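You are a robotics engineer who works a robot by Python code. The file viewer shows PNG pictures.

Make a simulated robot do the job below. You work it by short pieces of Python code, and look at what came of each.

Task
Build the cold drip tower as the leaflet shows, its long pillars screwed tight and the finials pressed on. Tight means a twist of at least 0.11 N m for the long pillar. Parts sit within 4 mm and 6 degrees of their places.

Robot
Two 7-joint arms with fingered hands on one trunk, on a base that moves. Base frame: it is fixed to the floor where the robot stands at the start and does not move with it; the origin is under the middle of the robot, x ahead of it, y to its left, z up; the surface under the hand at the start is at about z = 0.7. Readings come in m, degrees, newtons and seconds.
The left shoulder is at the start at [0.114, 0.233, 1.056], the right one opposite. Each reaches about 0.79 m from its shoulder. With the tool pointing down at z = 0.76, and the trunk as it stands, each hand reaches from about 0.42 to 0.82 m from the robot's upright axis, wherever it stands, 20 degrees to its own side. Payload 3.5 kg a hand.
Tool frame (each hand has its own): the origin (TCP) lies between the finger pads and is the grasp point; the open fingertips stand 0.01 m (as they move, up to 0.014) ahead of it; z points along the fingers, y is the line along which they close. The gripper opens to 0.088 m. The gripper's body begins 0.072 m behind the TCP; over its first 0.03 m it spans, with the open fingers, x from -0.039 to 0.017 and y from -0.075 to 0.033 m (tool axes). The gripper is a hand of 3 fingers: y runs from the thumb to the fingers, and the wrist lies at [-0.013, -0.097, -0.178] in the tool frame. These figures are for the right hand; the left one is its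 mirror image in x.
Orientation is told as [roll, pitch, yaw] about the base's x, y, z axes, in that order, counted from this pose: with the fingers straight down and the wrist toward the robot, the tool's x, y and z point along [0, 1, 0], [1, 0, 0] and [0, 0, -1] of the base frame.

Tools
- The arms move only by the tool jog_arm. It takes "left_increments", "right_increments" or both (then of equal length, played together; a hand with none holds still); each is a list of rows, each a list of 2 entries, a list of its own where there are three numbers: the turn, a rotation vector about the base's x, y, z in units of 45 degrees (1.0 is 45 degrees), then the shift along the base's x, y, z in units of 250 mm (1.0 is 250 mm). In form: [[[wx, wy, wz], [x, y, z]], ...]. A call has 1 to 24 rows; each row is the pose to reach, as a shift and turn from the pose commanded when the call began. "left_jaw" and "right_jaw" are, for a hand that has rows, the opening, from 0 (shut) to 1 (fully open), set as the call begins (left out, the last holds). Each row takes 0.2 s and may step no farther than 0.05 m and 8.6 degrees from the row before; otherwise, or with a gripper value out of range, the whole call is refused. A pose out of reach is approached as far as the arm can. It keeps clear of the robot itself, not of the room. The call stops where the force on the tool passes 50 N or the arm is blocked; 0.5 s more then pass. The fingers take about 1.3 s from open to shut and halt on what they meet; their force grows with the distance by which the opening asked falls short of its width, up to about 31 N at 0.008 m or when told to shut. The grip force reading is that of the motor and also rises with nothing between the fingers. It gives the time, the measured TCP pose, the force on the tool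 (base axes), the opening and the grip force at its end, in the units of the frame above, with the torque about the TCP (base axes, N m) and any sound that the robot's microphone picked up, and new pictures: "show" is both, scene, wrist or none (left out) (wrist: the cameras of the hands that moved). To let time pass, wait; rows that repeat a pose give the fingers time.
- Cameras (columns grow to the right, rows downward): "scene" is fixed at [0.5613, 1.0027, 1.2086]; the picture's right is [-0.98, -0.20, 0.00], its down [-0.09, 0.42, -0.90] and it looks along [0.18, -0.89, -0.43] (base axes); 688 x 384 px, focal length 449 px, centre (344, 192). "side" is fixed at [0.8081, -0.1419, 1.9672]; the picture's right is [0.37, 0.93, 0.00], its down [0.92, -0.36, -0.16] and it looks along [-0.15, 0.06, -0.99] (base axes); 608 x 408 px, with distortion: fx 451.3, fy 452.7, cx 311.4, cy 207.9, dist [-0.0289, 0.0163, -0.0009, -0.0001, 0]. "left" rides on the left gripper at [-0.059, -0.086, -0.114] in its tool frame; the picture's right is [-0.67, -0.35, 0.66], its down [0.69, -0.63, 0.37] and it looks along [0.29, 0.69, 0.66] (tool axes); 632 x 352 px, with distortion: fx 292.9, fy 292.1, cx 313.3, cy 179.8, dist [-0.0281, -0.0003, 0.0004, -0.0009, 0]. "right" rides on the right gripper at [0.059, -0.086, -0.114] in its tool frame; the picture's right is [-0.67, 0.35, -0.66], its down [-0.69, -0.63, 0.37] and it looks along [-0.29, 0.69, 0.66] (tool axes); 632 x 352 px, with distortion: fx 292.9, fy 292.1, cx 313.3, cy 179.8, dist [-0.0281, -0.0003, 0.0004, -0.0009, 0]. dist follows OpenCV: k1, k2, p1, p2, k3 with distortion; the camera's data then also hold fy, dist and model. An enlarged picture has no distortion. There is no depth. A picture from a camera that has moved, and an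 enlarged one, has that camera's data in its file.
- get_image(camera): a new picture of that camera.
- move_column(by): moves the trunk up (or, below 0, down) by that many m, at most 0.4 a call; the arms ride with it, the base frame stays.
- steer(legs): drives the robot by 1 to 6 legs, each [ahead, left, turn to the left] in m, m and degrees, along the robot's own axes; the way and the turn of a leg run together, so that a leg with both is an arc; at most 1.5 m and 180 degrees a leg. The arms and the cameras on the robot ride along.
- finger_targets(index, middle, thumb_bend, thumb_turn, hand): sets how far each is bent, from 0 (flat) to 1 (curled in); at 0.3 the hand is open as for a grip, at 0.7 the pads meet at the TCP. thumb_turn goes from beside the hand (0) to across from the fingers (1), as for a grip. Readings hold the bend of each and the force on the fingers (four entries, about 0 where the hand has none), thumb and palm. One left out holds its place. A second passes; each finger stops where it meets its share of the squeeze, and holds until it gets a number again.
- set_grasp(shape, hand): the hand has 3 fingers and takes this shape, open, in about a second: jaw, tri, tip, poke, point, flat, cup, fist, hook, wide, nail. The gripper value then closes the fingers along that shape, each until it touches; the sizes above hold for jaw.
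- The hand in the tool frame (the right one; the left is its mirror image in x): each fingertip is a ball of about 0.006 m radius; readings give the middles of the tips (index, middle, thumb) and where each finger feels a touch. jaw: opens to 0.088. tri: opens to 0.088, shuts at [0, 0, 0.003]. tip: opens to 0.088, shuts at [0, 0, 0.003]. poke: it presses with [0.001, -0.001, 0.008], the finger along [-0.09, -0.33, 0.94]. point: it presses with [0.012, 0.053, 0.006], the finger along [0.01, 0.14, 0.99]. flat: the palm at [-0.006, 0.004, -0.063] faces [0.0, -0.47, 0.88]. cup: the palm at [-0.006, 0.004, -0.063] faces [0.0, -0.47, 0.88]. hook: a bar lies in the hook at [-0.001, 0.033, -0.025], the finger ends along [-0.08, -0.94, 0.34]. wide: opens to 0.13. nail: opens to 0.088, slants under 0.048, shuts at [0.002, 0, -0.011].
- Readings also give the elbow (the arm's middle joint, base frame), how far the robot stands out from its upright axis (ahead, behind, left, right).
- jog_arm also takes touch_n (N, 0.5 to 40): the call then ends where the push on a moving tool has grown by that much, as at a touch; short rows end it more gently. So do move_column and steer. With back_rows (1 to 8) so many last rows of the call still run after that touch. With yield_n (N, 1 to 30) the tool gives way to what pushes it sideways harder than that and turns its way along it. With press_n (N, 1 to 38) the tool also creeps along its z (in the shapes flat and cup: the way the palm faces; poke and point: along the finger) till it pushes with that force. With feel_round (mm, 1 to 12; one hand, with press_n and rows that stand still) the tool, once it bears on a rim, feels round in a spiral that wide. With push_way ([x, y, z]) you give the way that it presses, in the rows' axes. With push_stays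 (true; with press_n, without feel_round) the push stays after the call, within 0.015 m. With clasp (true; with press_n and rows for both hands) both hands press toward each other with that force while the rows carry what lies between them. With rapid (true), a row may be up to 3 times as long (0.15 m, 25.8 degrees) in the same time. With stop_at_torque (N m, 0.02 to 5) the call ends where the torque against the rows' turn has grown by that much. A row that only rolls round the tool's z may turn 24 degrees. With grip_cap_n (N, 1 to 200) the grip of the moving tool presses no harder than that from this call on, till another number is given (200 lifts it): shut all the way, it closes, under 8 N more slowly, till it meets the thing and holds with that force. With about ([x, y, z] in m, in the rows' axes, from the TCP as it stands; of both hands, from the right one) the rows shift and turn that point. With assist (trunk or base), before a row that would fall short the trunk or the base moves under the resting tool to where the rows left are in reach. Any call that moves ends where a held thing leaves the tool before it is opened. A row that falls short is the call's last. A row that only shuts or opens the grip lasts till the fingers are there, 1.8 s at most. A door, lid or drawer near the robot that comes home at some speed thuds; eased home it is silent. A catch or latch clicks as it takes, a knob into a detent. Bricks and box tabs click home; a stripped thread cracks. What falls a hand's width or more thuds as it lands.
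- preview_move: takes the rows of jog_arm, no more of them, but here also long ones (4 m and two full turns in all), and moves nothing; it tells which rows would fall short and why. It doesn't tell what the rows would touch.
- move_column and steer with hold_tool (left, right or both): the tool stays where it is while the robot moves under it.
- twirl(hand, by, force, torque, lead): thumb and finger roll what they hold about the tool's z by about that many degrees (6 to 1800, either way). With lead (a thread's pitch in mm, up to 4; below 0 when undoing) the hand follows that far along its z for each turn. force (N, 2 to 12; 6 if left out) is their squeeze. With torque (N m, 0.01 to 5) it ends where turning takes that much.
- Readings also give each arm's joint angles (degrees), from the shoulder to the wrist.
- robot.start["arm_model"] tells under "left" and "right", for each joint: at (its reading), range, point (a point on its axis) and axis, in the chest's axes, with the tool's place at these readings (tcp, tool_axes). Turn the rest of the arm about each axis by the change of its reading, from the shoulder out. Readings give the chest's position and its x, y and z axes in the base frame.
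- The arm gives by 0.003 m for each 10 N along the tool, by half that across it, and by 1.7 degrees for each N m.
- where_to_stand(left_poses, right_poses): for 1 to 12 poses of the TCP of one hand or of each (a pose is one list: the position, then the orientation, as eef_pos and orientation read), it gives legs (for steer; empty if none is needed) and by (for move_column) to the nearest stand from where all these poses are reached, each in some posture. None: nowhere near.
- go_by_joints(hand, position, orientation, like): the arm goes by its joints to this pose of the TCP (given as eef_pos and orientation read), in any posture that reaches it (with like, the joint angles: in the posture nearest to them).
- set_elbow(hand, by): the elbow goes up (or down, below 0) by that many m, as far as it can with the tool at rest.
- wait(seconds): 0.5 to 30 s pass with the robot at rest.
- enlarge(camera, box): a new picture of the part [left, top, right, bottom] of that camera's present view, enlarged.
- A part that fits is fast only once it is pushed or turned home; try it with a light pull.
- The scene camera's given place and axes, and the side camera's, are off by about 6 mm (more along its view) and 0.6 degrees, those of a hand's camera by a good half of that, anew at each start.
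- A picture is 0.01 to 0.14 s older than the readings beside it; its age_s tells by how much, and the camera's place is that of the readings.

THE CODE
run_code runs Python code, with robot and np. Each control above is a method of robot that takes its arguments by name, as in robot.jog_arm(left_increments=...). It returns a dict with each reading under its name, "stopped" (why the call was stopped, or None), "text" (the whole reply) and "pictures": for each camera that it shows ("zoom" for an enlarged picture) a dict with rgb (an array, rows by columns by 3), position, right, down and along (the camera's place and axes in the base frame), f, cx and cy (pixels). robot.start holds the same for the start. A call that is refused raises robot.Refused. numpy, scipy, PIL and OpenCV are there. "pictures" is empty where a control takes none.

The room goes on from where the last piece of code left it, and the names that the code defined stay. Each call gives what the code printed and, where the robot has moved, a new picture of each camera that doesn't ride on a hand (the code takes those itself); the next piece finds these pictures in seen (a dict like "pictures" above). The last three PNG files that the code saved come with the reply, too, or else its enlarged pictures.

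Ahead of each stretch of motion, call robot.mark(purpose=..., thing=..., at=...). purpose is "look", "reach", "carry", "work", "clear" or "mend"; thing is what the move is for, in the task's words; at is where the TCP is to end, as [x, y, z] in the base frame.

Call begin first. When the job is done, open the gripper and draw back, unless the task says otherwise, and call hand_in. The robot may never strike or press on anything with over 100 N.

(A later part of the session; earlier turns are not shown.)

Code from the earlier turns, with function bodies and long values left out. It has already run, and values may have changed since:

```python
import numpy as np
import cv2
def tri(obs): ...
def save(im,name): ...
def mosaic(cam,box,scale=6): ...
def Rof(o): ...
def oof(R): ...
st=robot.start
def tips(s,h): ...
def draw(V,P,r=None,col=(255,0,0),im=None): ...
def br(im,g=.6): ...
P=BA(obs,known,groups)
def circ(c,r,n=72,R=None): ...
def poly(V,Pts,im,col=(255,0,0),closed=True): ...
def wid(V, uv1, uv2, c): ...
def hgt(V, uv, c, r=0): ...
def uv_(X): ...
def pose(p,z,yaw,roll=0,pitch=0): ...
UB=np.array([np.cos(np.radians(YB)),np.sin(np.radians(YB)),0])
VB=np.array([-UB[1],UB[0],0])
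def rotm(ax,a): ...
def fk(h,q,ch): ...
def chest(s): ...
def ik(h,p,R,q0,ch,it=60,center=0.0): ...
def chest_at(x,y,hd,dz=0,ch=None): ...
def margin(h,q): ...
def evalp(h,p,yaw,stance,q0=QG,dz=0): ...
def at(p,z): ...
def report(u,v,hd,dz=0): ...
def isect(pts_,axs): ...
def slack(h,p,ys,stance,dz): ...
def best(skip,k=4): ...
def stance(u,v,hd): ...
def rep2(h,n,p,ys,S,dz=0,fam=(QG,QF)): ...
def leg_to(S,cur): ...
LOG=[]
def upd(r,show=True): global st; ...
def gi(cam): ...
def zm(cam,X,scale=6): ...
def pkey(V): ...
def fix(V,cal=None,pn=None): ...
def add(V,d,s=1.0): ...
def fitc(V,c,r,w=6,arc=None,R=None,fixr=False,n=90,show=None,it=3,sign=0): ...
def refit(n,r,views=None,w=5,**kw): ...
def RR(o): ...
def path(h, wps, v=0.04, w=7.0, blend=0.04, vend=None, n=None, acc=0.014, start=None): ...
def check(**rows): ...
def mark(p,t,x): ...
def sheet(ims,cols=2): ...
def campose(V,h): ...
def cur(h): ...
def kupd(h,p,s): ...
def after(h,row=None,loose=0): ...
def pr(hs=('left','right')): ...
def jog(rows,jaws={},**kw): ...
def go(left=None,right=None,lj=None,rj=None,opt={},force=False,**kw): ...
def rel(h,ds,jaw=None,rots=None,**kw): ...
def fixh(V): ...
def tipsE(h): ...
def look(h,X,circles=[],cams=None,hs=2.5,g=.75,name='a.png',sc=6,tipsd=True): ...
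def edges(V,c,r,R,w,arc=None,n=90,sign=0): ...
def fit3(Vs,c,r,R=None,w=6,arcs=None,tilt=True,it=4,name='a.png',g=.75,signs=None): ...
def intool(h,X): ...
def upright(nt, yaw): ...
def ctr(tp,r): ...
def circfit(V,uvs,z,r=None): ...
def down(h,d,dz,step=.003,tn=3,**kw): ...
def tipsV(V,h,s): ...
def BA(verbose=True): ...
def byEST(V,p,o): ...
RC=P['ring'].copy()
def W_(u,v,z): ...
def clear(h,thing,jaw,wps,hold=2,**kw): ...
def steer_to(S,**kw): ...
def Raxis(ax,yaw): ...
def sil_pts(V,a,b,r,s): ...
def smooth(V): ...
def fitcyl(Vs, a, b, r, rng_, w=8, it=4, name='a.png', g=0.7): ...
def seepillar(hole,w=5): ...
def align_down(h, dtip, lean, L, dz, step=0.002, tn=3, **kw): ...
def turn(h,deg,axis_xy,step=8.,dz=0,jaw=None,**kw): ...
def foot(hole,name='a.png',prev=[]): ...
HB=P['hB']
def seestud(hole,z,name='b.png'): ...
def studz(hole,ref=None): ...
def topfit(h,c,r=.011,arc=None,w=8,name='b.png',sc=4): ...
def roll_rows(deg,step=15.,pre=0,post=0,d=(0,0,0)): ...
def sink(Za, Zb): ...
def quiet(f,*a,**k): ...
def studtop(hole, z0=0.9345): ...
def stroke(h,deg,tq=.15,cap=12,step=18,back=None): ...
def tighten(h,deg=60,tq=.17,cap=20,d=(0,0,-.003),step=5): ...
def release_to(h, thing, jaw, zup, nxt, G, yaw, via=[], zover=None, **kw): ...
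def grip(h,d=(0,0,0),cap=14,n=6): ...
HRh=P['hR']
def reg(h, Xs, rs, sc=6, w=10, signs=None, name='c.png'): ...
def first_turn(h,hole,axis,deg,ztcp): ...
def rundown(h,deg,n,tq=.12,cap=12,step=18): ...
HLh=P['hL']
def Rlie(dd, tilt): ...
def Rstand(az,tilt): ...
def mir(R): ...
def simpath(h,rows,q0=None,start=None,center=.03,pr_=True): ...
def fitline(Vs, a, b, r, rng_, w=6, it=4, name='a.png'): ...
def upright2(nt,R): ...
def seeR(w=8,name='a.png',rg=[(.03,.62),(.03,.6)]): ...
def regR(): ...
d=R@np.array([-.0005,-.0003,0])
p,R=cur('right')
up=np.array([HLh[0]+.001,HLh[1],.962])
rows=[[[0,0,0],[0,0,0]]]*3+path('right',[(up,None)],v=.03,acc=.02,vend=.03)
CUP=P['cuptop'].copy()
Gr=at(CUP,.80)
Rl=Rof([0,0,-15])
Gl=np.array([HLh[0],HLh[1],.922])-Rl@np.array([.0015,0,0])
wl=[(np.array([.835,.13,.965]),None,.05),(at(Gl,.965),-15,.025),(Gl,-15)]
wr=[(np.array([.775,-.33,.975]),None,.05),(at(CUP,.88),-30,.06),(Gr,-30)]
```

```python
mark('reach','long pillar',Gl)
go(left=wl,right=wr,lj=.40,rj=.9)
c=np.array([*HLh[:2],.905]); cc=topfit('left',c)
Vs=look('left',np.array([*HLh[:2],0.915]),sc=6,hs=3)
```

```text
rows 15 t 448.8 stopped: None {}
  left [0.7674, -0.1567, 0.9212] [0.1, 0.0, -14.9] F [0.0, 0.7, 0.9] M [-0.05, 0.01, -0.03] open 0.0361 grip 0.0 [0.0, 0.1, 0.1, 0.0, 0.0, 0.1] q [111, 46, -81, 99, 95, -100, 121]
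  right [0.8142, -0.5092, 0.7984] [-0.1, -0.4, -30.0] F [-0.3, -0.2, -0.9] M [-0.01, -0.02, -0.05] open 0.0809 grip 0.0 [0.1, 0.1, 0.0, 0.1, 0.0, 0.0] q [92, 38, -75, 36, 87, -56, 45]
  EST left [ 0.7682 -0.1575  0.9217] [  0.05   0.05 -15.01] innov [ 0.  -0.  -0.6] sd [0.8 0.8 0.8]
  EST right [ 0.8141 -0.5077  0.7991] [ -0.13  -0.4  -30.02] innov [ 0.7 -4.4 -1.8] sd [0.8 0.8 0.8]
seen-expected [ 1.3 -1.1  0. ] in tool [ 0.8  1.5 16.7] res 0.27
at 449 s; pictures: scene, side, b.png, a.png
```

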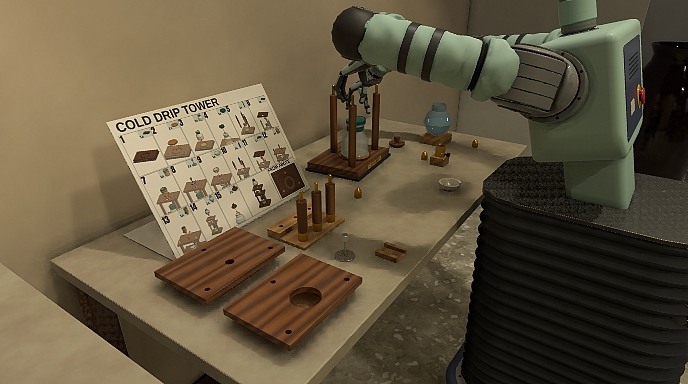

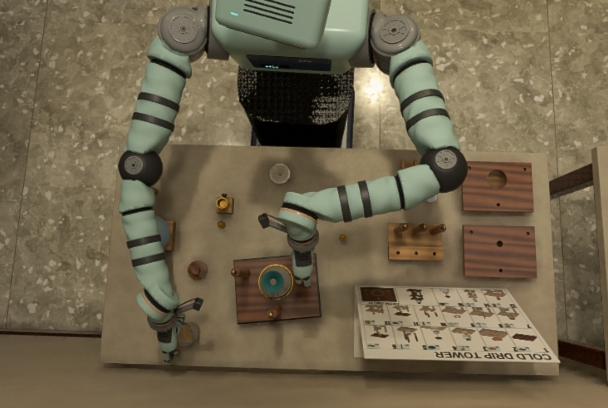

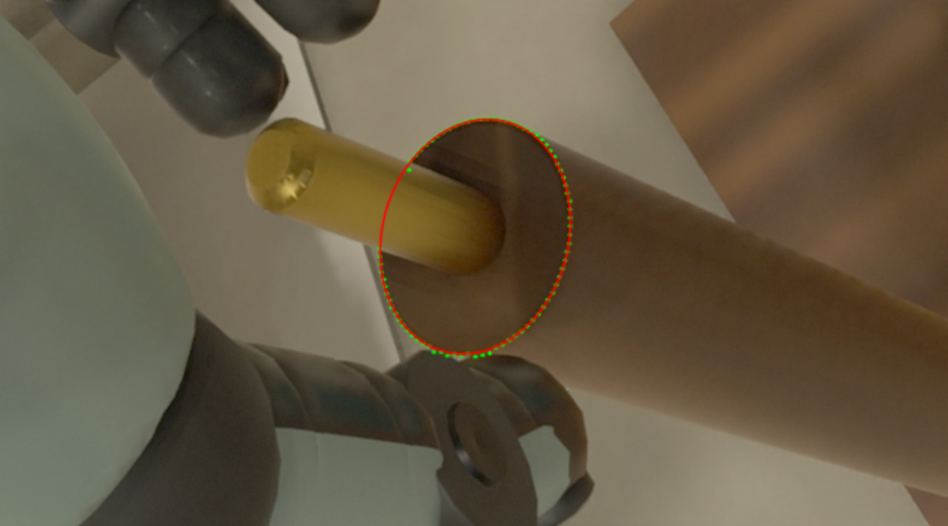

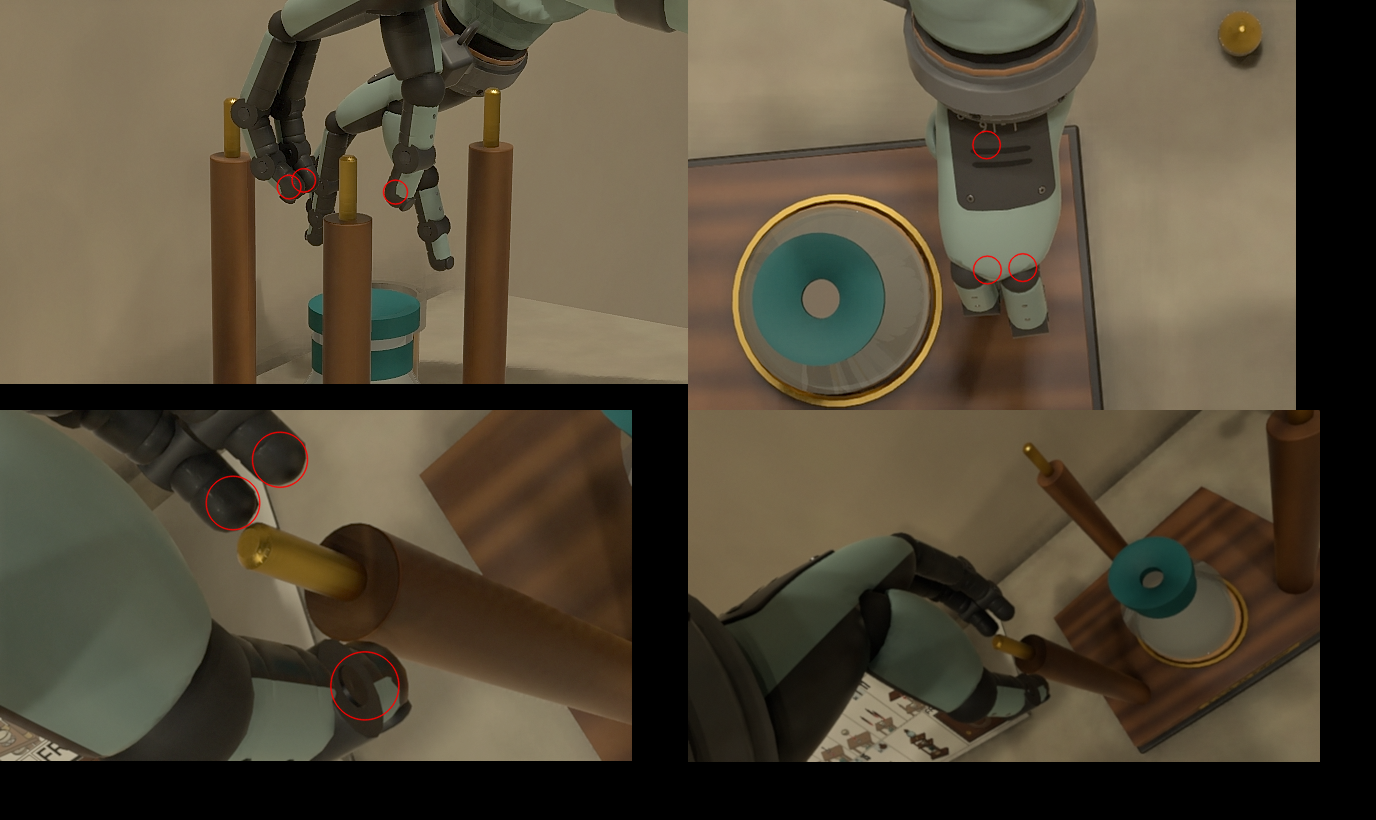

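```python
p,R=cur('left'); G=at(p+R@np.array([0,.0008,0]),.8935)
mark('reach','long pillar',G)
go(left=[(G,-15)],opt={'v':.015})
cc=topfit('left',c)
```

```text
rows 4 t 449.8 stopped: None {}
  left [0.7678, -0.1585, 0.8946] [0.1, 0.0, -14.9] F [0.2, 1.4, 0.2] M [-0.03, -0.01, 0.01] open 0.0361 grip 0.0 [0.0, 0.0, 0.0, 0.0, 0.1, 0.0] q [108, 46, -82, 100, 91, -98, 122]
  EST left [ 0.7688 -0.158   0.8936] [  0.08   0.04 -15.03] innov [-0.7 -0.9  0.4] sd [0.7 0.7 0.7]
seen-expected [ 2.  -1.2  0. ] in tool [  1.3   1.6 -11.4] res 0.85
at 450 s; pictures: scene, side, b.png
```

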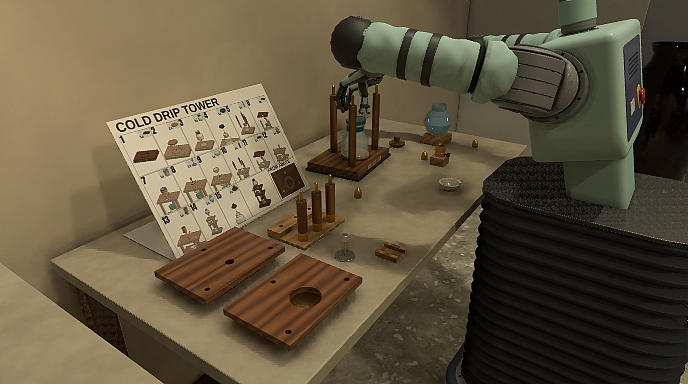

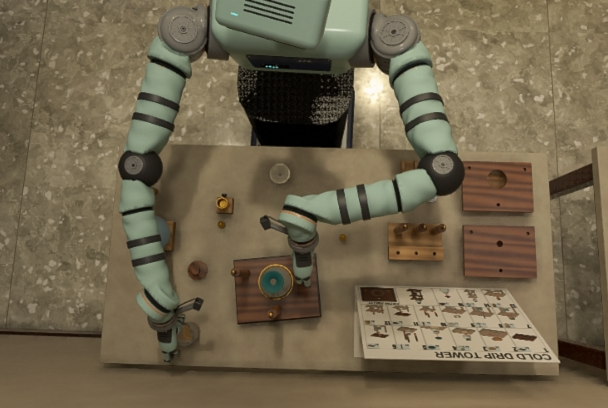

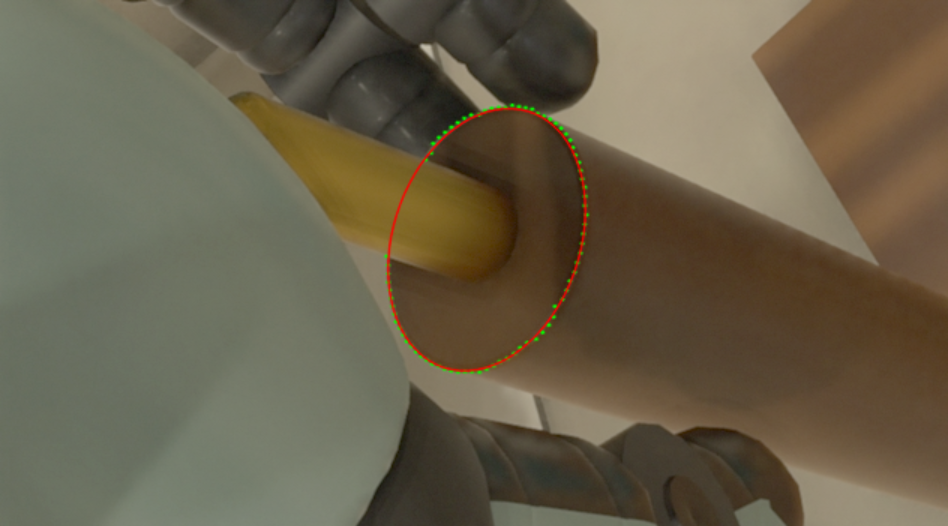

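```python
p,R=cur('left'); mark('work','long pillar',p)
grip('left',(0,0,0),cap=14,n=7); print(ctr(st['left_fingertips'],.011))
```

```text
t 452.2 stopped: None {'left_mean force': [-0.74, 0.13, 0.19], 'left_touch': [[-0.0043, 0.0106, 0.0028], [0.0075, 0.0086, 0.0033], [0.0009, -0.0096, 0.0021]], 'right_mean force': [-0.11, 0.08, -0.01]}
  left [0.7674, -0.1585, 0.8947] [0.1, 0.0, -14.9] F [-1.2, 0.5, -0.2] M [0.0, -0.02, 0.01] open 0.0161 grip 9.9 [4.7, 2.5, 0.0, 0.1, 9.0, 0.0] q [108, 46, -82, 100, 91, -98, 122]
  EST left [ 0.7685 -0.1582  0.8938] [  0.08   0.04 -15.02] innov [-0.9 -0.5  0.4] sd [0.6 0.6 0.6]
  tips [[-0.0051, 0.0132, 0.003], [0.0107, 0.0127, 0.0027], [0.0006, -0.0143, 0.002]]
[0.00240331 0.0004145  0.01482459]
at 452 s; pictures: scene, side
```

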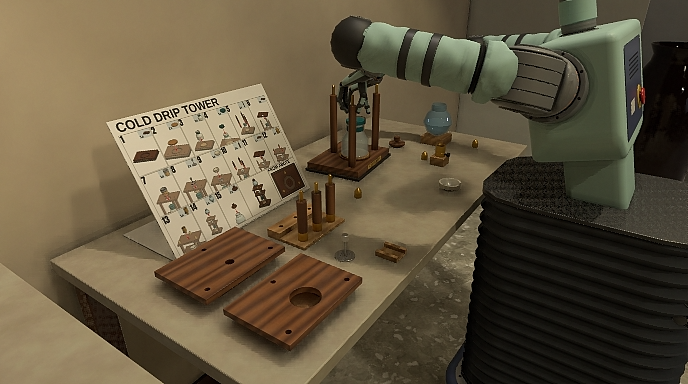

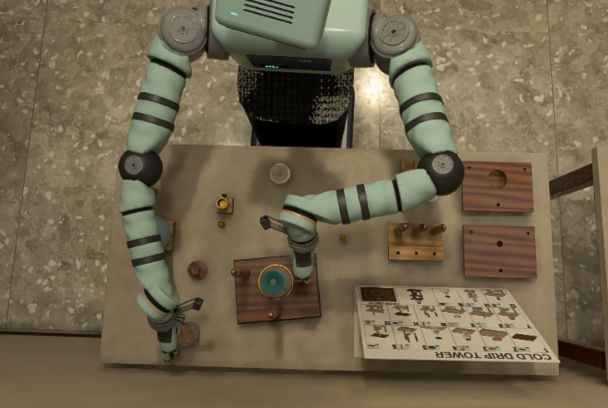

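```python
print({k:v for k,v in st.items() if 'allow a turn' in k})
p,R=cur('left'); ax=p+R@np.array([.0015,0,0]); deg=-60; n=15
rows=[[[0,0,0],[0,0,0]]]*3
for i in range(1,n+1):
    a=deg*i/n; rows.append([[0,0,a/45],((ax+rotm([0,0,1],np.radians(a))@(p-ax)-p)/.25).tolist()])
assert check(left=rows)
jog({'left':rows},{'left':0},grip_cap_n=20,stop_at_torque=.16); print(st['left_fingertips'])
for i in range(2):
    upd(robot.wait(seconds=0.5),False); print(st['time'],st['left_moment'],st['left_wrist_force'],st['left_finger forces'],st['left_fingertips'],st['left_orientation'])
```

```text
{"left joints allow a turn about the tool's z of": [160.0, -70.0]}
t 454.8 stopped: stopped in row 9 (left hand): the torque grew by the amount asked; the commanded pose is now the measured one {'left_touch': [[-0.0042, 0.0124, 0.003], [0.0061, 0.0092, 0.0061], [-0.0045, -0.0092, 0.0015]], 'stopped in row 9 (left hand)': 'the torque grew by the amount asked; the commanded pose is now the measured one'}
  left [0.7688, -0.1551, 0.8944] [0.4, 0.0, -36.2] F [-1.2, 0.1, 0.3] M [0.0, -0.03, 0.19] open 0.0149 grip 19.5 [13.3, 9.8, 0.0, 0.0, 19.4, 0.0] q [102, 51, -76, 103, 85, -84, 94]
  EST left [ 0.768  -0.1564  0.8933] [  0.29  -0.05 -36.3 ] innov [ 1.   1.4 -0.4] sd [0.8 0.8 1.1]
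[[-0.0038, 0.0152, 0.0025], [0.0086, 0.011, 0.0022], [-0.0052, -0.0129, 0.0018]]
455.3 [0.0, -0.02, 0.16] [-0.1, 1.9, 0.3] [13.2, 10.4, 0.0, 0.1, 19.5, 0.0] [[-0.0038, 0.0152, 0.0025], [0.0102, 0.0115, 0.0023], [-0.0042, -0.0134, 0.0019]] [0.3, -0.2, -36.2]
455.8 [-0.02, -0.05, 0.21] [-1.5, 1.3, 0.7] [12.4, 9.6, 0.0, 0.0, 20.3, 0.1] [[-0.0051, 0.0149, 0.0032], [0.0107, 0.0111, 0.0029], [-0.0022, -0.0138, 0.0023]] [0.3, -0.2, -36.2]
at 456 s; pictures: scene, side
```

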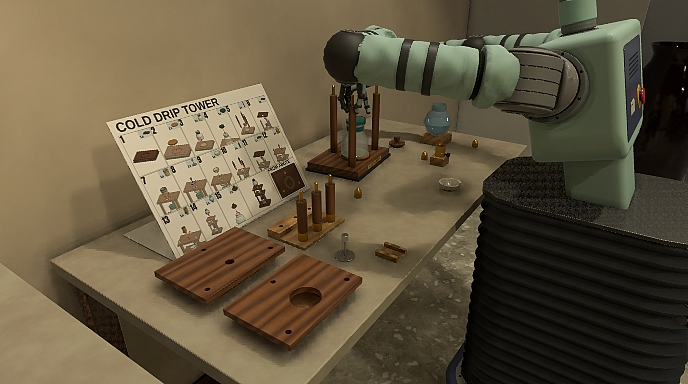

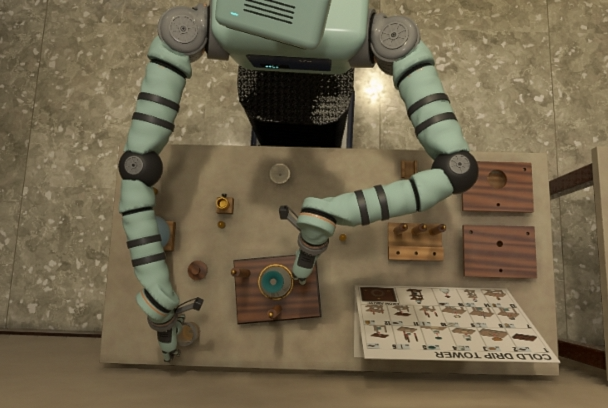

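```python
print({k:np.round(v,4).tolist() for k,v in P.items() if k[0] in 'mt' and k!='mid'}); print(list(P))
mc=np.mean([P['mc%d'%i] for i in (1,2,3,4)],0); print(mc,uv_(mc))
ims=[]
for cam in ('side','scene'):
    V=zm(cam,mc,4); W=fix(V); im=br(V['rgb'],.7)
    for k in ('m1','m2','m3'): poly(W,circ(P[k],.0049),im,(0,255,0))
    poly(W,np.array([P['mc%d'%i] for i in (1,2,3,4,1)]),im,(255,0,0))
    ims.append(cv2.resize(im,None,fx=1.4,fy=1.4))
save(sheet(ims),'a.png')
```

```text
{'teal': [0.4093, -0.3139, 0.7183], 'm1': [0.6787, 0.3739, 0.7376], 'm2': [0.7392, 0.5175, 0.7377], 'm3': [0.8027, 0.4064, 0.7378], 't1': [0.8441, 0.3044, 0.7377], 't2': [0.9045, 0.4478, 0.7377], 't3': [0.9682, 0.3364, 0.7377], 't0': [0.9018, 0.3644, 0.7377], 'mc1': [0.6529, 0.3639, 0.7377], 'mc2': [0.7282, 0.5441, 0.7376], 'mc3': [0.8568, 0.4898, 0.7376], 'mc4': [0.7812, 0.3095, 0.7376], 'tc1': [0.8182, 0.2939, 0.7377], 'tc2': [0.8937, 0.4736, 0.7377], 'tc3': [1.0224, 0.4196, 0.7376], 'tc4': [0.9469, 0.2398, 0.7376]}
['hR', 'hL', 'hB', 'ring', 'cork', 'lidknob', 'cuptop', 'globetop', 'valvetop', 'teal', 'dish', 'carafe', 'L1', 'L2', 'L3', 'S1', 'S2', 'S3', 'sieve', 'm1', 'm2', 'm3', 't1', 't2', 't3', 't0', 'mc1', 'mc2', 'mc3', 'mc4', 'tc1', 'tc2', 'tc3', 'tc4', 'bFL', 'bFR', 'bBR', 'bBL', 'rackFR', 'dishhole', 'L1s', 'L2s', 'L3s', 'S1s', 'S2s', 'S3s']
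[0.75477197 0.42681596 0.73761592] [0.5298 0.6864 0.7376]
at 456 s; pictures: a.png
```

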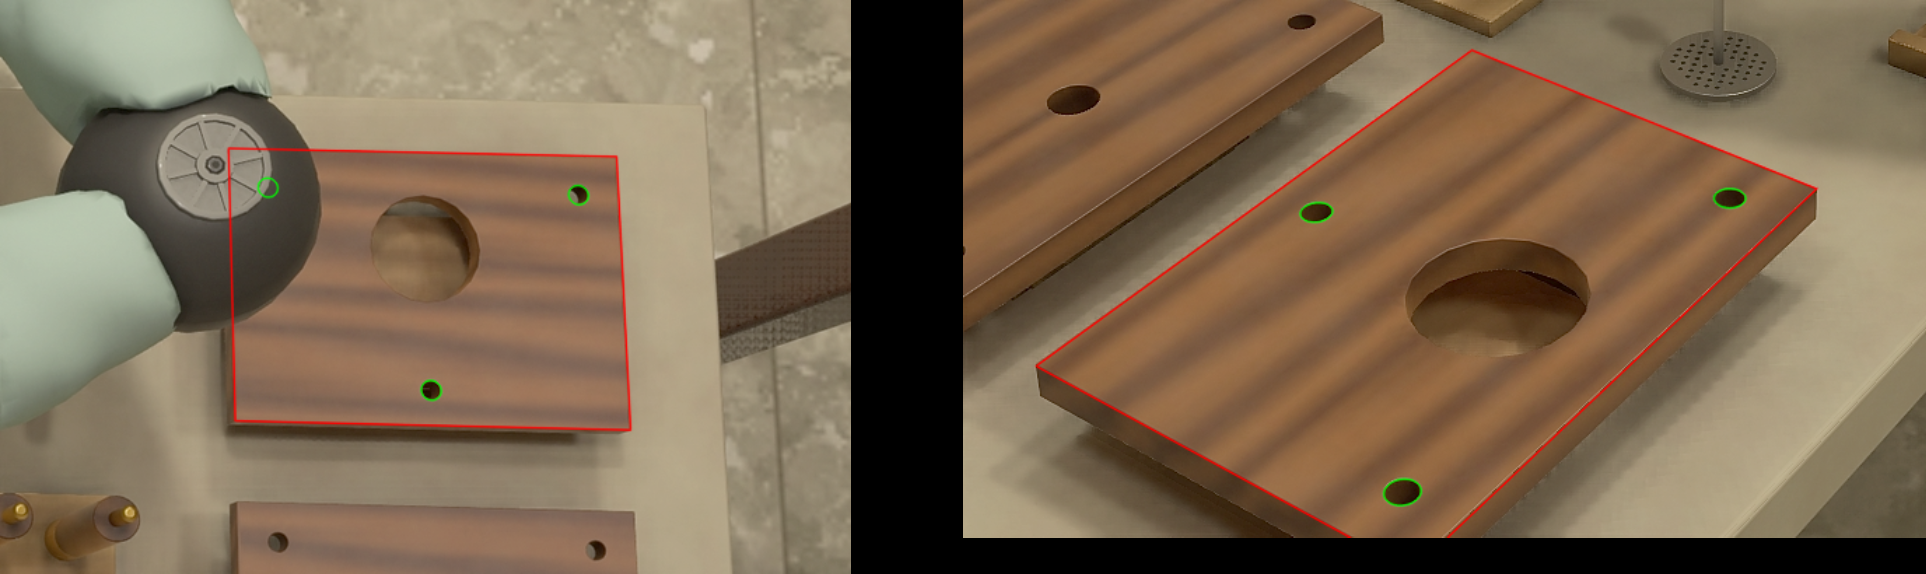

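```python
um=(P['m3']-(P['m1']+P['m2'])/2); um[2]=0; um/=np.linalg.norm(um); print(np.degrees(np.arctan2(um[1],um[0])), np.degrees(np.arctan2(*(P['m2']-P['m1'])[[0,1]]*[-1,1])))
m0=(P['m1']+P['m2'])/2+um*.028
Vs=[fix(zm(cam,m0,10)) for cam in ('side','scene')]
m0,_=fit3(Vs,m0,.027,tilt=False,w=8,name='b.png'); P['m0']=m0
print(fitc(Vs[1],m0,.027,w=4), fitc(Vs[0],m0,.027,w=4))
print('hole->rear edge',((P['mc3']+P['mc4'])/2-m0)@um,'front',((P['mc1']+P['mc2'])/2-m0)@um)
V=zm('scene',P['mc2'],14); W=fix(V); im=br(V['rgb'],.6)
for dz in (0,.010,.012,.014): poly(W,np.array([P['mc3'],P['mc2'],P['mc1']])-[0,0,dz],im,(255,0,0))
V2=zm('scene',m0,12); W2=fix(V2); im2=br(V2['rgb'],.5)
for dz in (0,.012): poly(W2,circ(m0-[0,0,dz],.027),im2,(255,0,0))
save(sheet([im,im2]),'a.png')
```

```text
-22.780528344055604 -22.851507825378235
circle [0.7364 0.4344 0.7377] normal [0. 0. 1.] res 0.51
(array([0.73639527, 0.4343959 , 0.73773319]), np.float64(0.02703184578155796), (np.float64(339.00833157731785), np.float64(190.50346289958895)), 0.4286580032422014) (array([0.73632675, 0.4341433 , 0.73773319]), np.float64(0.0273261206529732), (np.float64(305.5580998992277), np.float64(216.09080108416856)), 0.4613947865462934)
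hole->rear edge 0.08962472892169068 front -0.04984760913230383
at 456 s; pictures: b.png, a.png
```

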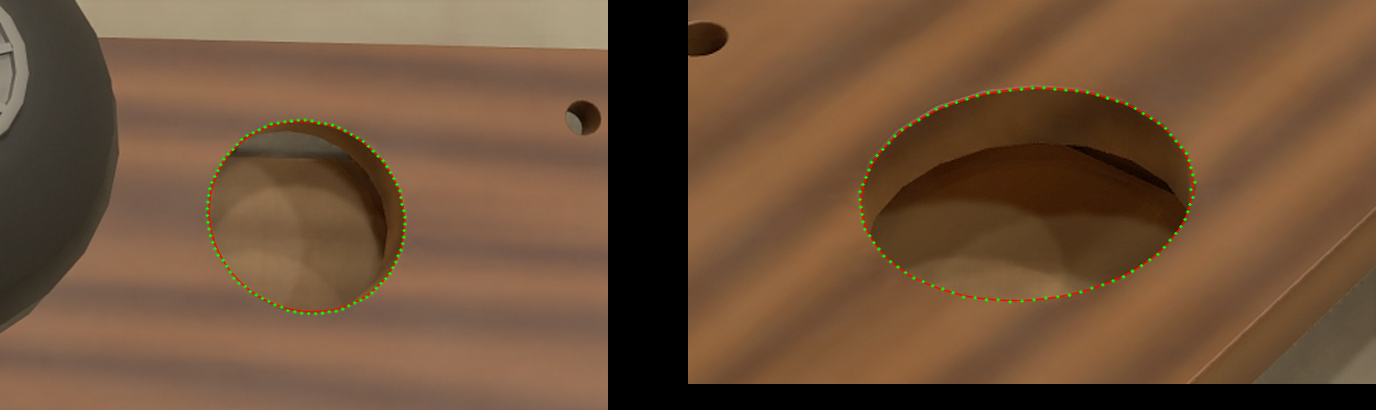

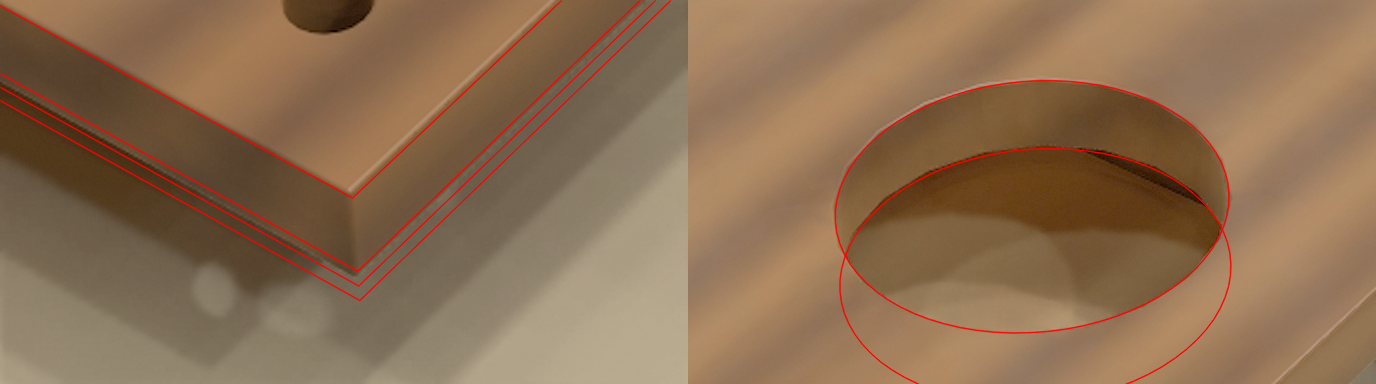

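```python
YM=-22.8; Gm=at(m0+um*.0583,.7355); print(Gm)
p,R=cur('left')
st0=(at(p,.957),R)
wp=[(np.array([.775,.22,.93]),None,.12),(at(Gm,.82),YM,.05),(at(Gm,.758),YM)]
o=simpath('left',path('left',wp,start=st0),start=st0)
print(check(left=path('left',[(at(p,.957),None)]+wp+[(Gm,YM)],n=24)))
mark('clear','long pillar',at(p,.957))
rows=[[[0,0,0],[0,0,0]]]*3+path('left',[(at(p,.957),None)],v=.03,acc=.02,vend=.03)
jog({'left':rows},{'left':.42})
mark('reach','middle shelf',Gm)
go(left=wp,lj=.88,opt={'v':.045})
Vs=look('left',at(Gm,.745),circles=[(m0,.027),(P['m3'],.0049)],sc=5,hs=1.6)
```

```text
[0.79013394 0.41181635 0.7355    ]
    [108.  53. -74. 101.  95. -88.  91.] 0.0 elb [0.7  0.21 1.12] wr [ 0.7  -0.08  1.13] tcp [ 0.77 -0.15  0.96]
    [103.  71. -72. 117.  95. -86.  91.] 0.0 elb [0.69 0.3  1.12] wr [0.7  0.01 1.13] tcp [ 0.77 -0.05  0.95]
    [ 95.  95. -69. 129.  95. -76.  80.] 0.0 elb [0.63 0.41 1.13] wr [0.7  0.13 1.12] tcp [0.77 0.07 0.94]
    [ 87. 117. -73. 131.  96. -56.  57.] 0.0 elb [0.53 0.47 1.15] wr [0.7  0.24 1.1 ] tcp [0.78 0.18 0.93]
    [ 82. 130. -86. 125. 101. -36.  28.] 0.0 elb [0.47 0.48 1.17] wr [0.7  0.35 1.06] tcp [0.78 0.29 0.89]
    [  87.  129. -107.  111.  119.  -23.   -8.] 0.0 elb [0.47 0.49 1.16] wr [0.7  0.44 1.  ] tcp [0.79 0.39 0.82]
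    [  96.  123. -127.  104.  131.  -12.  -28.] 0.0 elb [0.49 0.49 1.13] wr [0.71 0.46 0.94] tcp [0.79 0.41 0.76]
    [  98.  122. -129.  104.  132.  -11.  -30.] 0.0 elb [0.5  0.49 1.13] wr [0.71 0.46 0.94] tcp [0.79 0.41 0.76]
True
t 458.7 stopped: None {}
  left [0.7695, -0.1554, 0.9577] [0.2, 0.0, -36.4] F [-1.2, -0.4, 0.0] M [0.02, -0.04, -0.02] open 0.0367 grip 0.1 [0.1, 0.1, 0.1, 0.0, 0.1, 0.0] q [109, 53, -74, 101, 95, -89, 91]
  EST left [ 0.7686 -0.1562  0.9578] [  0.18  -0.04 -36.51] innov [1.8 0.6 1.5] sd [0.7 0.7 0.8]
rows 19 t 462.9 stopped: None {}
  left [0.7895, 0.4138, 0.7566] [0.1, -0.3, -23.0] F [-0.1, 0.6, 0.5] M [0.02, -0.02, 0.04] open 0.0783 grip 0.0 [0.1, 0.0, 0.1, 0.0, 0.0, 0.1] q [100, 124, -131, 104, 131, -12, -30]
  EST left [0.79   0.413  0.7564] [  0.06  -0.23 -23.09] innov [-0.2  1.7 -2.4] sd [0.9 0.9 0.9]
at 463 s; pictures: scene, side, a.png
```

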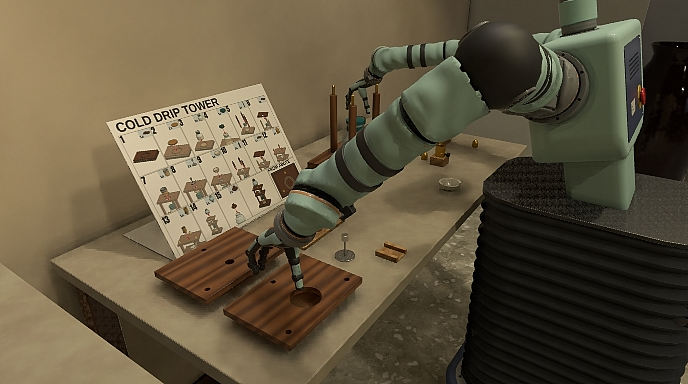

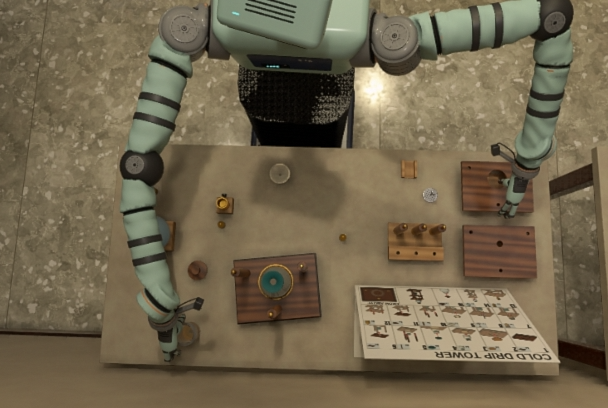

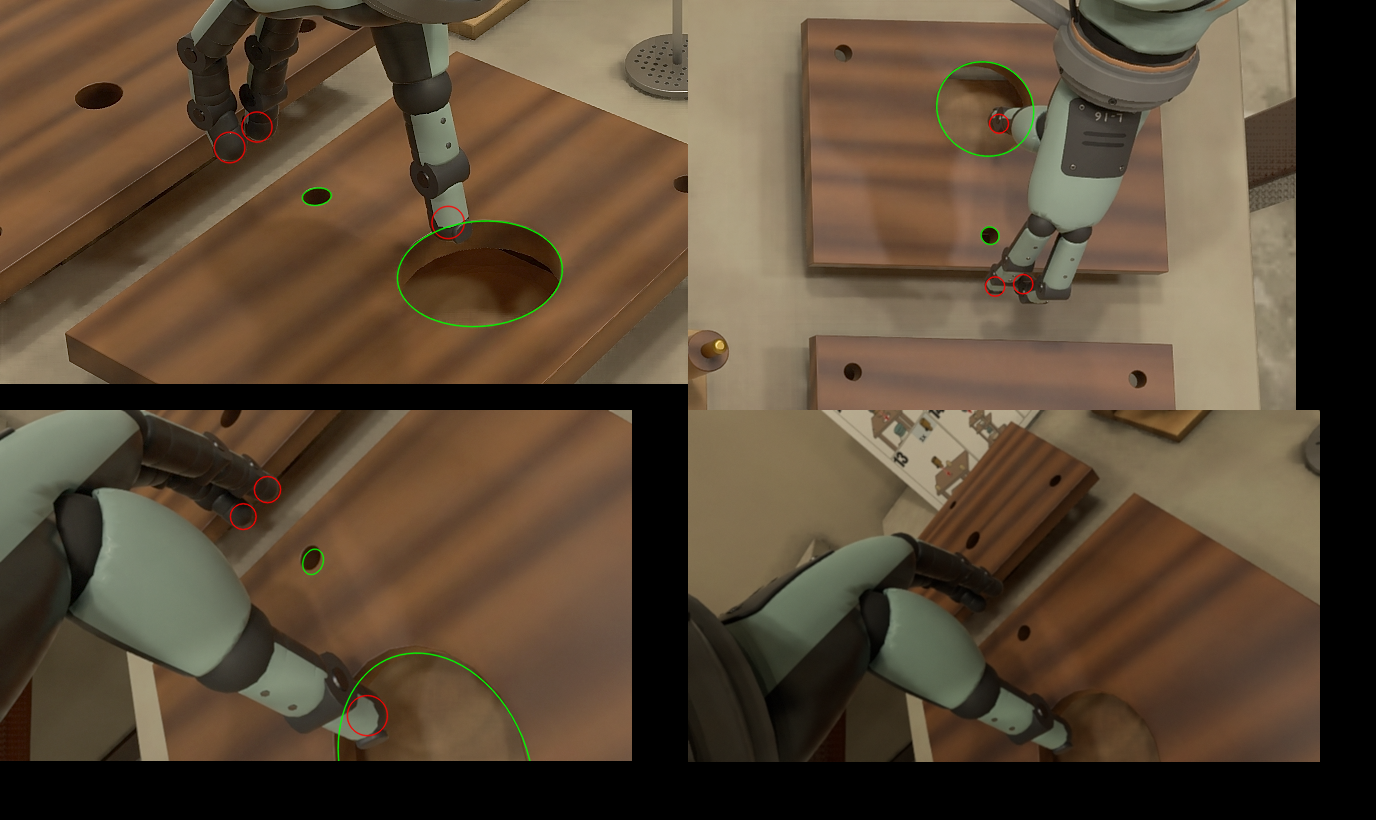

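```python
p,R=cur('left'); mark('reach','middle shelf',Gm)
down('left',(Gm-p)[:2],p[2]-.7362,step=.0042,tn=3)
Vs=look('left',at(Gm,.735),circles=[(m0,.027),(P['m3'],.0049)],sc=7,hs=1.6)
```

```text
t 465.1 stopped: None {}
  left [0.7898, 0.4107, 0.7374] [0.1, -0.1, -22.5] F [0.1, 0.8, -0.5] M [0.01, -0.04, -0.01] open 0.0783 grip 0.0 [0.1, 0.1, 0.1, 0.0, 0.1, 0.0] q [105, 121, -139, 103, 134, -8, -35]
  EST left [0.79   0.4111 0.7365] [  0.07  -0.13 -22.62] innov [-0.3 -1.6  0.8] sd [0.7 0.7 0.7]
at 465 s; pictures: scene, side, a.png
```

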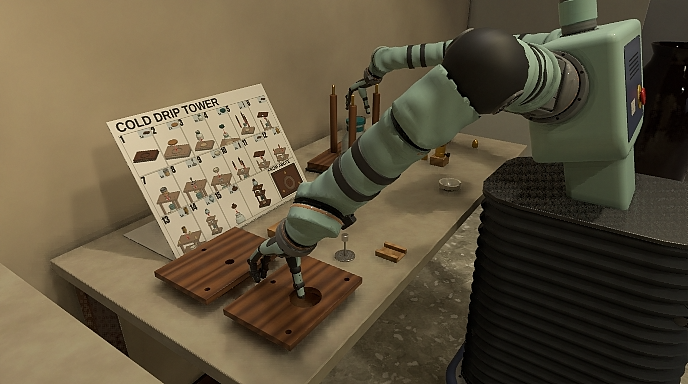

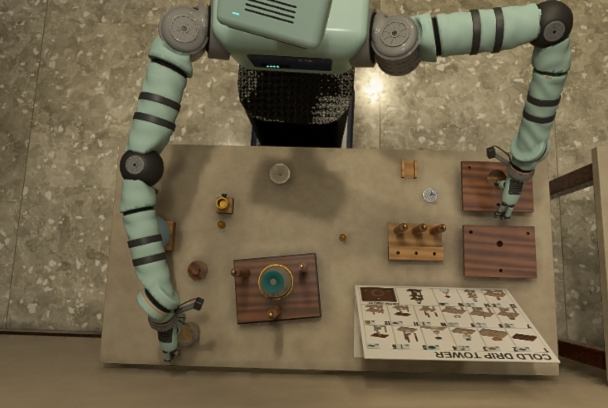

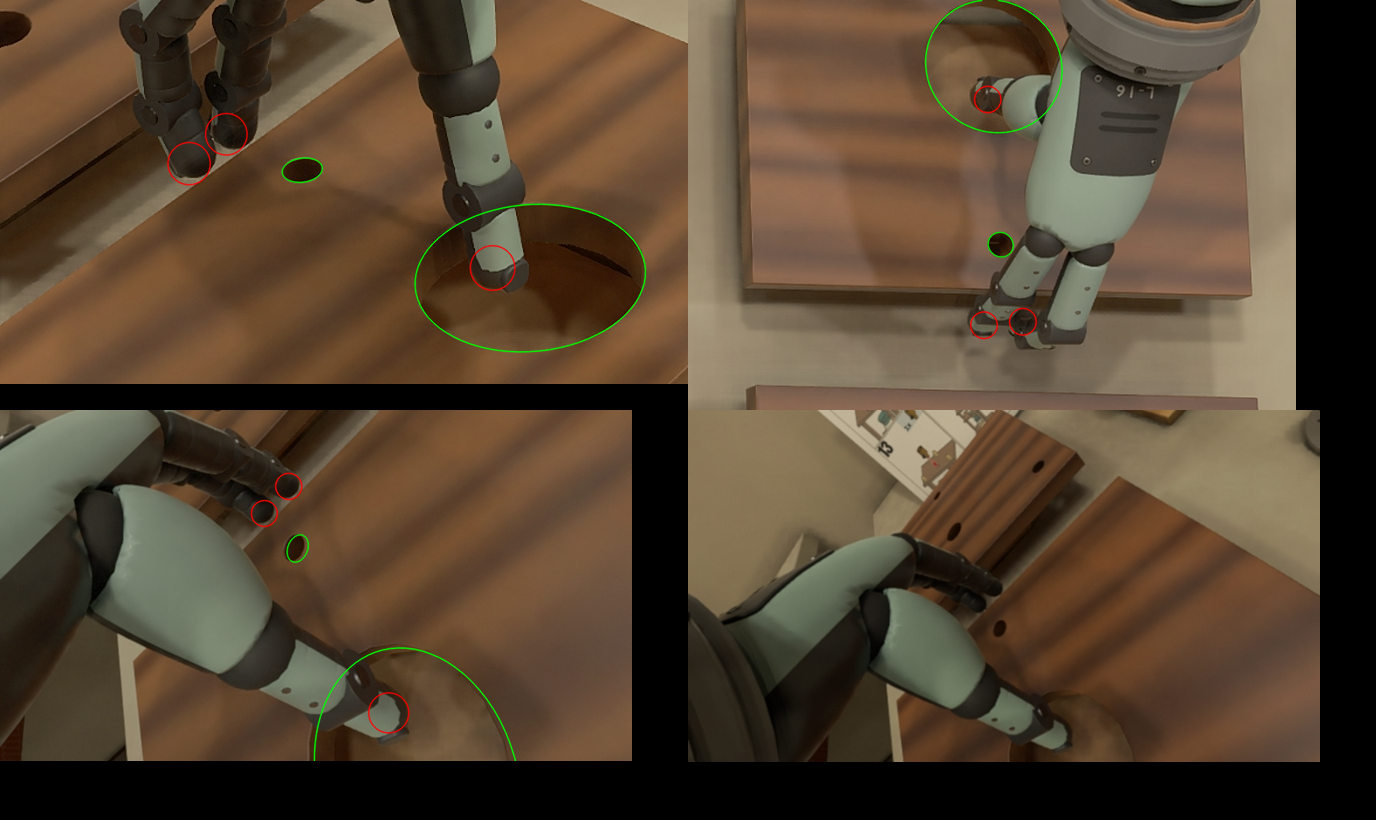

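```python
p,R=cur('left'); d=at(Gm,.7357)-p
grip('left',d,cap=18,n=8); print(st.get('left_touch'))
Vs=look('left',at(Gm,.735),circles=[(m0,.027),(P['m3'],.0049),(P['m1'],.0049),(P['m2'],.0049)],sc=4,hs=1.6)
```

```text
t 466.8 stopped: None {'left_mean force': [0.38, -0.18, -0.01], 'left_touch': [[-0.0045, 0.0309, 0.0036], [0.0092, 0.0305, 0.0027], [-0.0002, -0.0325, 0.0031]], 'right_mean force': [-0.07, 0.12, 0.01]}
  left [0.7907, 0.4111, 0.7357] [0.0, -0.1, -22.5] F [-0.4, 0.1, -0.4] M [0.03, 0.02, 0.02] open 0.0594 grip 18.3 [10.9, 5.9, 0.1, 0.1, 16.7, 0.1] q [106, 121, -140, 102, 135, -8, -35]
  EST left [0.7903 0.4115 0.7357] [ -0.04  -0.08 -22.58] innov [ 0.6 -1.2  0. ] sd [0.6 0.6 0.6]
  tips [[-0.005, 0.0344, 0.0039], [0.0096, 0.0351, 0.0031], [-0.0004, -0.0344, 0.0023]]
[[-0.0045, 0.0309, 0.0036], [0.0092, 0.0305, 0.0027], [-0.0002, -0.0325, 0.0031]]
at 467 s; pictures: scene, side, a.png
```

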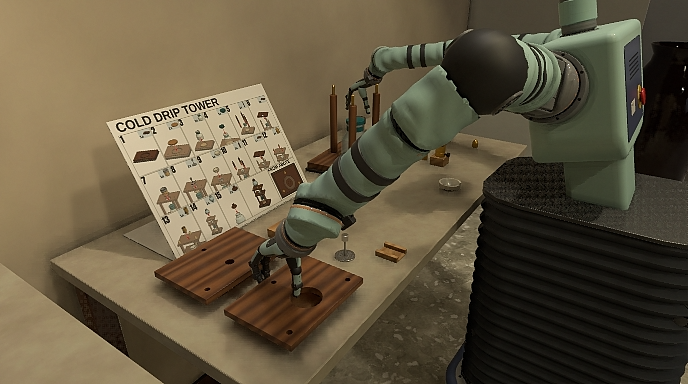

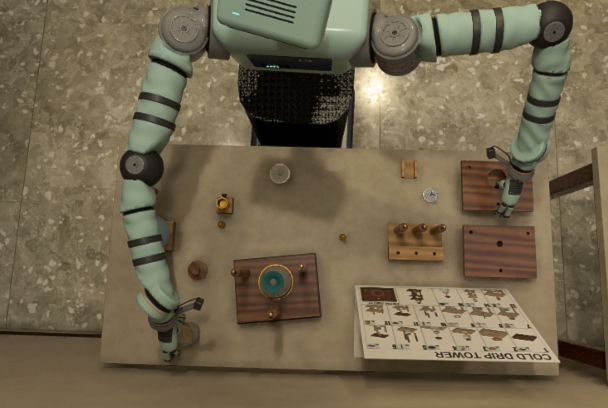

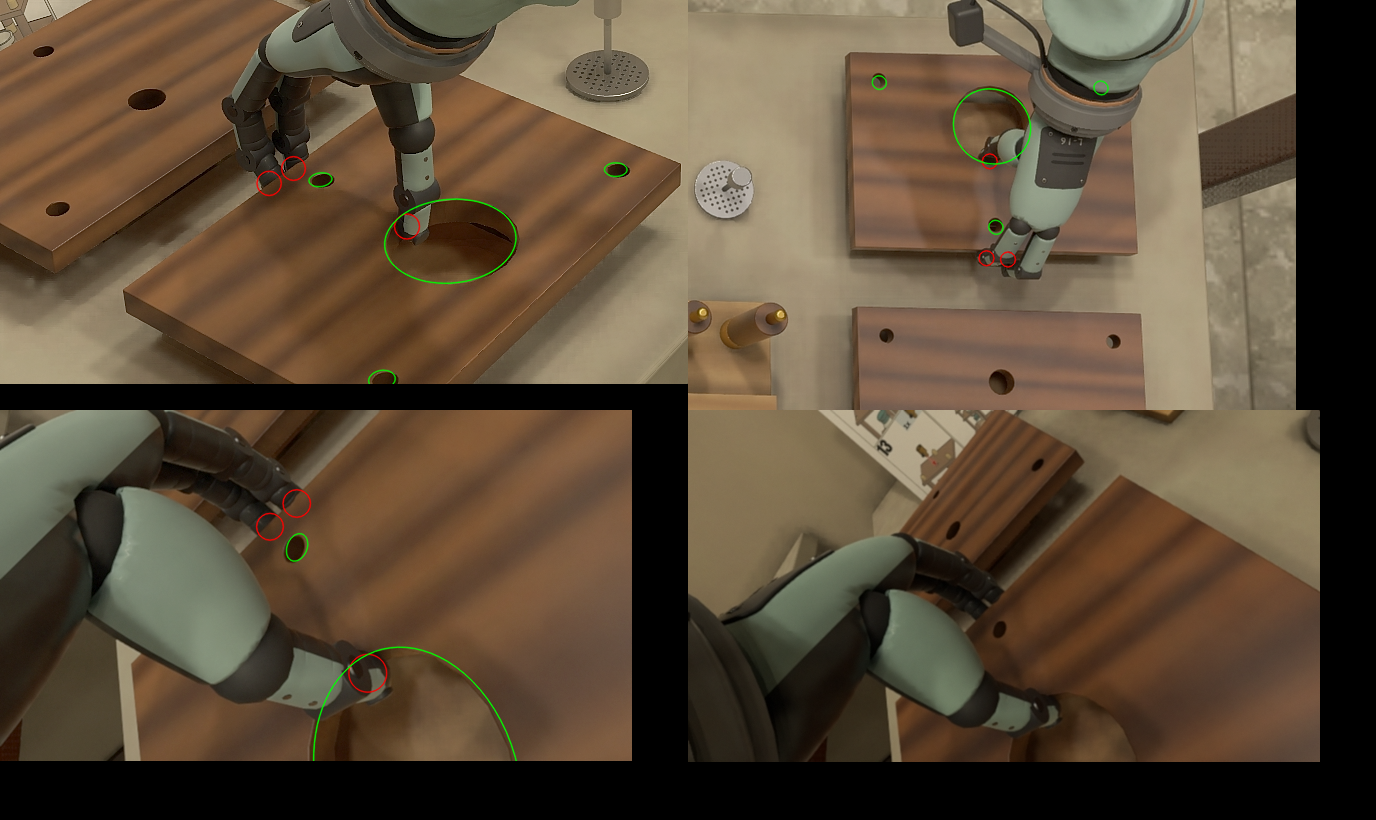

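```python
p,R=cur('left'); mark('carry','middle shelf',at(RC+UB*.058,.915))
go(left=[(at(p,p[2]+.03),None)],opt={'v':.012,'acc':.005}); print(st['left_fingertips'],st.get('left_touch'))
# plate model: frame at the big hole's centre on the top face, x to the rear, y to the left
vm=np.array([-um[1],um[0],0]); Rm0=np.c_[um,vm,[0,0,1]]
for k in ('m1','m2','m3','mc1','mc2','mc3','mc4'): print(k,(Rm0.T@(P[k]-m0)*1e3).round(1))
ut=(P['t3']-(P['t1']+P['t2'])/2); ut[2]=0; ut/=np.linalg.norm(ut); Rt0=np.c_[ut,[-ut[1],ut[0],0],[0,0,1]]
for k in ('t1','t2','t3','tc1','tc2','tc3','tc4'): print(k,(Rt0.T@(P[k]-P['t0'])*1e3).round(1))
RB=np.c_[UB,VB,[0,0,1]]
for X in (HRh,HLh,HB): print((RB.T@(X-RC)*1e3).round(1))
Vs=look('left',at(Gm,.765),circles=[(m0+[0,0,.03],.027)]+[(P[k]+[0,0,.03],.0049) for k in ('m1','m2','m3')],sc=3,hs=1.2)
```

```text
rows 6 t 468.3 stopped: None {'left_touch': [[-0.0042, 0.0311, 0.0039], [0.009, 0.0306, 0.0028], [0.0007, -0.0317, 0.0026]]}
  left [0.7904, 0.4114, 0.7661] [0.0, -0.2, -22.5] F [-1.0, -0.8, -2.1] M [-0.04, -0.07, 0.02] open 0.0583 grip 17.8 [10.7, 6.0, 0.1, 0.0, 16.8, 0.1] q [95, 124, -125, 106, 128, -13, -25]
  EST left [0.7902 0.4113 0.7658] [ -0.06  -0.18 -22.59] innov [-0.4 -0.6  0.4] sd [0.6 0.6 0.6]
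[[-0.005, 0.0344, 0.0039], [0.0096, 0.0351, 0.0031], [-0.0004, -0.0344, 0.0023]] [[-0.0042, 0.0311, 0.0039], [0.009, 0.0306, 0.0028], [0.0007, -0.0317, 0.0026]]
m1 [-29.7 -78.   -0.1]
m2 [-29.6  77.8  -0. ]
m3 [72.  -0.1  0. ]
mc1 [-49.7 -97.3  -0.1]
mc2 [-50.   98.   -0.1]
mc3 [89.5 97.7 -0.1]
mc4 [ 89.7 -97.8  -0.1]
t1 [-29.7 -77.8  -0. ]
t2 [-29.9  77.8  -0. ]
t3 [72.1  0.  -0. ]
tc1 [-49.5 -97.5  -0. ]
tc2 [-50.   97.5  -0. ]
tc3 [89.6 97.8 -0.1]
tc4 [ 90.1 -97.1  -0.1]
[-29.8 -77.6  -4.4]
[-29.8  78.2  -4.3]
[72.   0.3 -4.5]
at 468 s; pictures: scene, side, a.png
```

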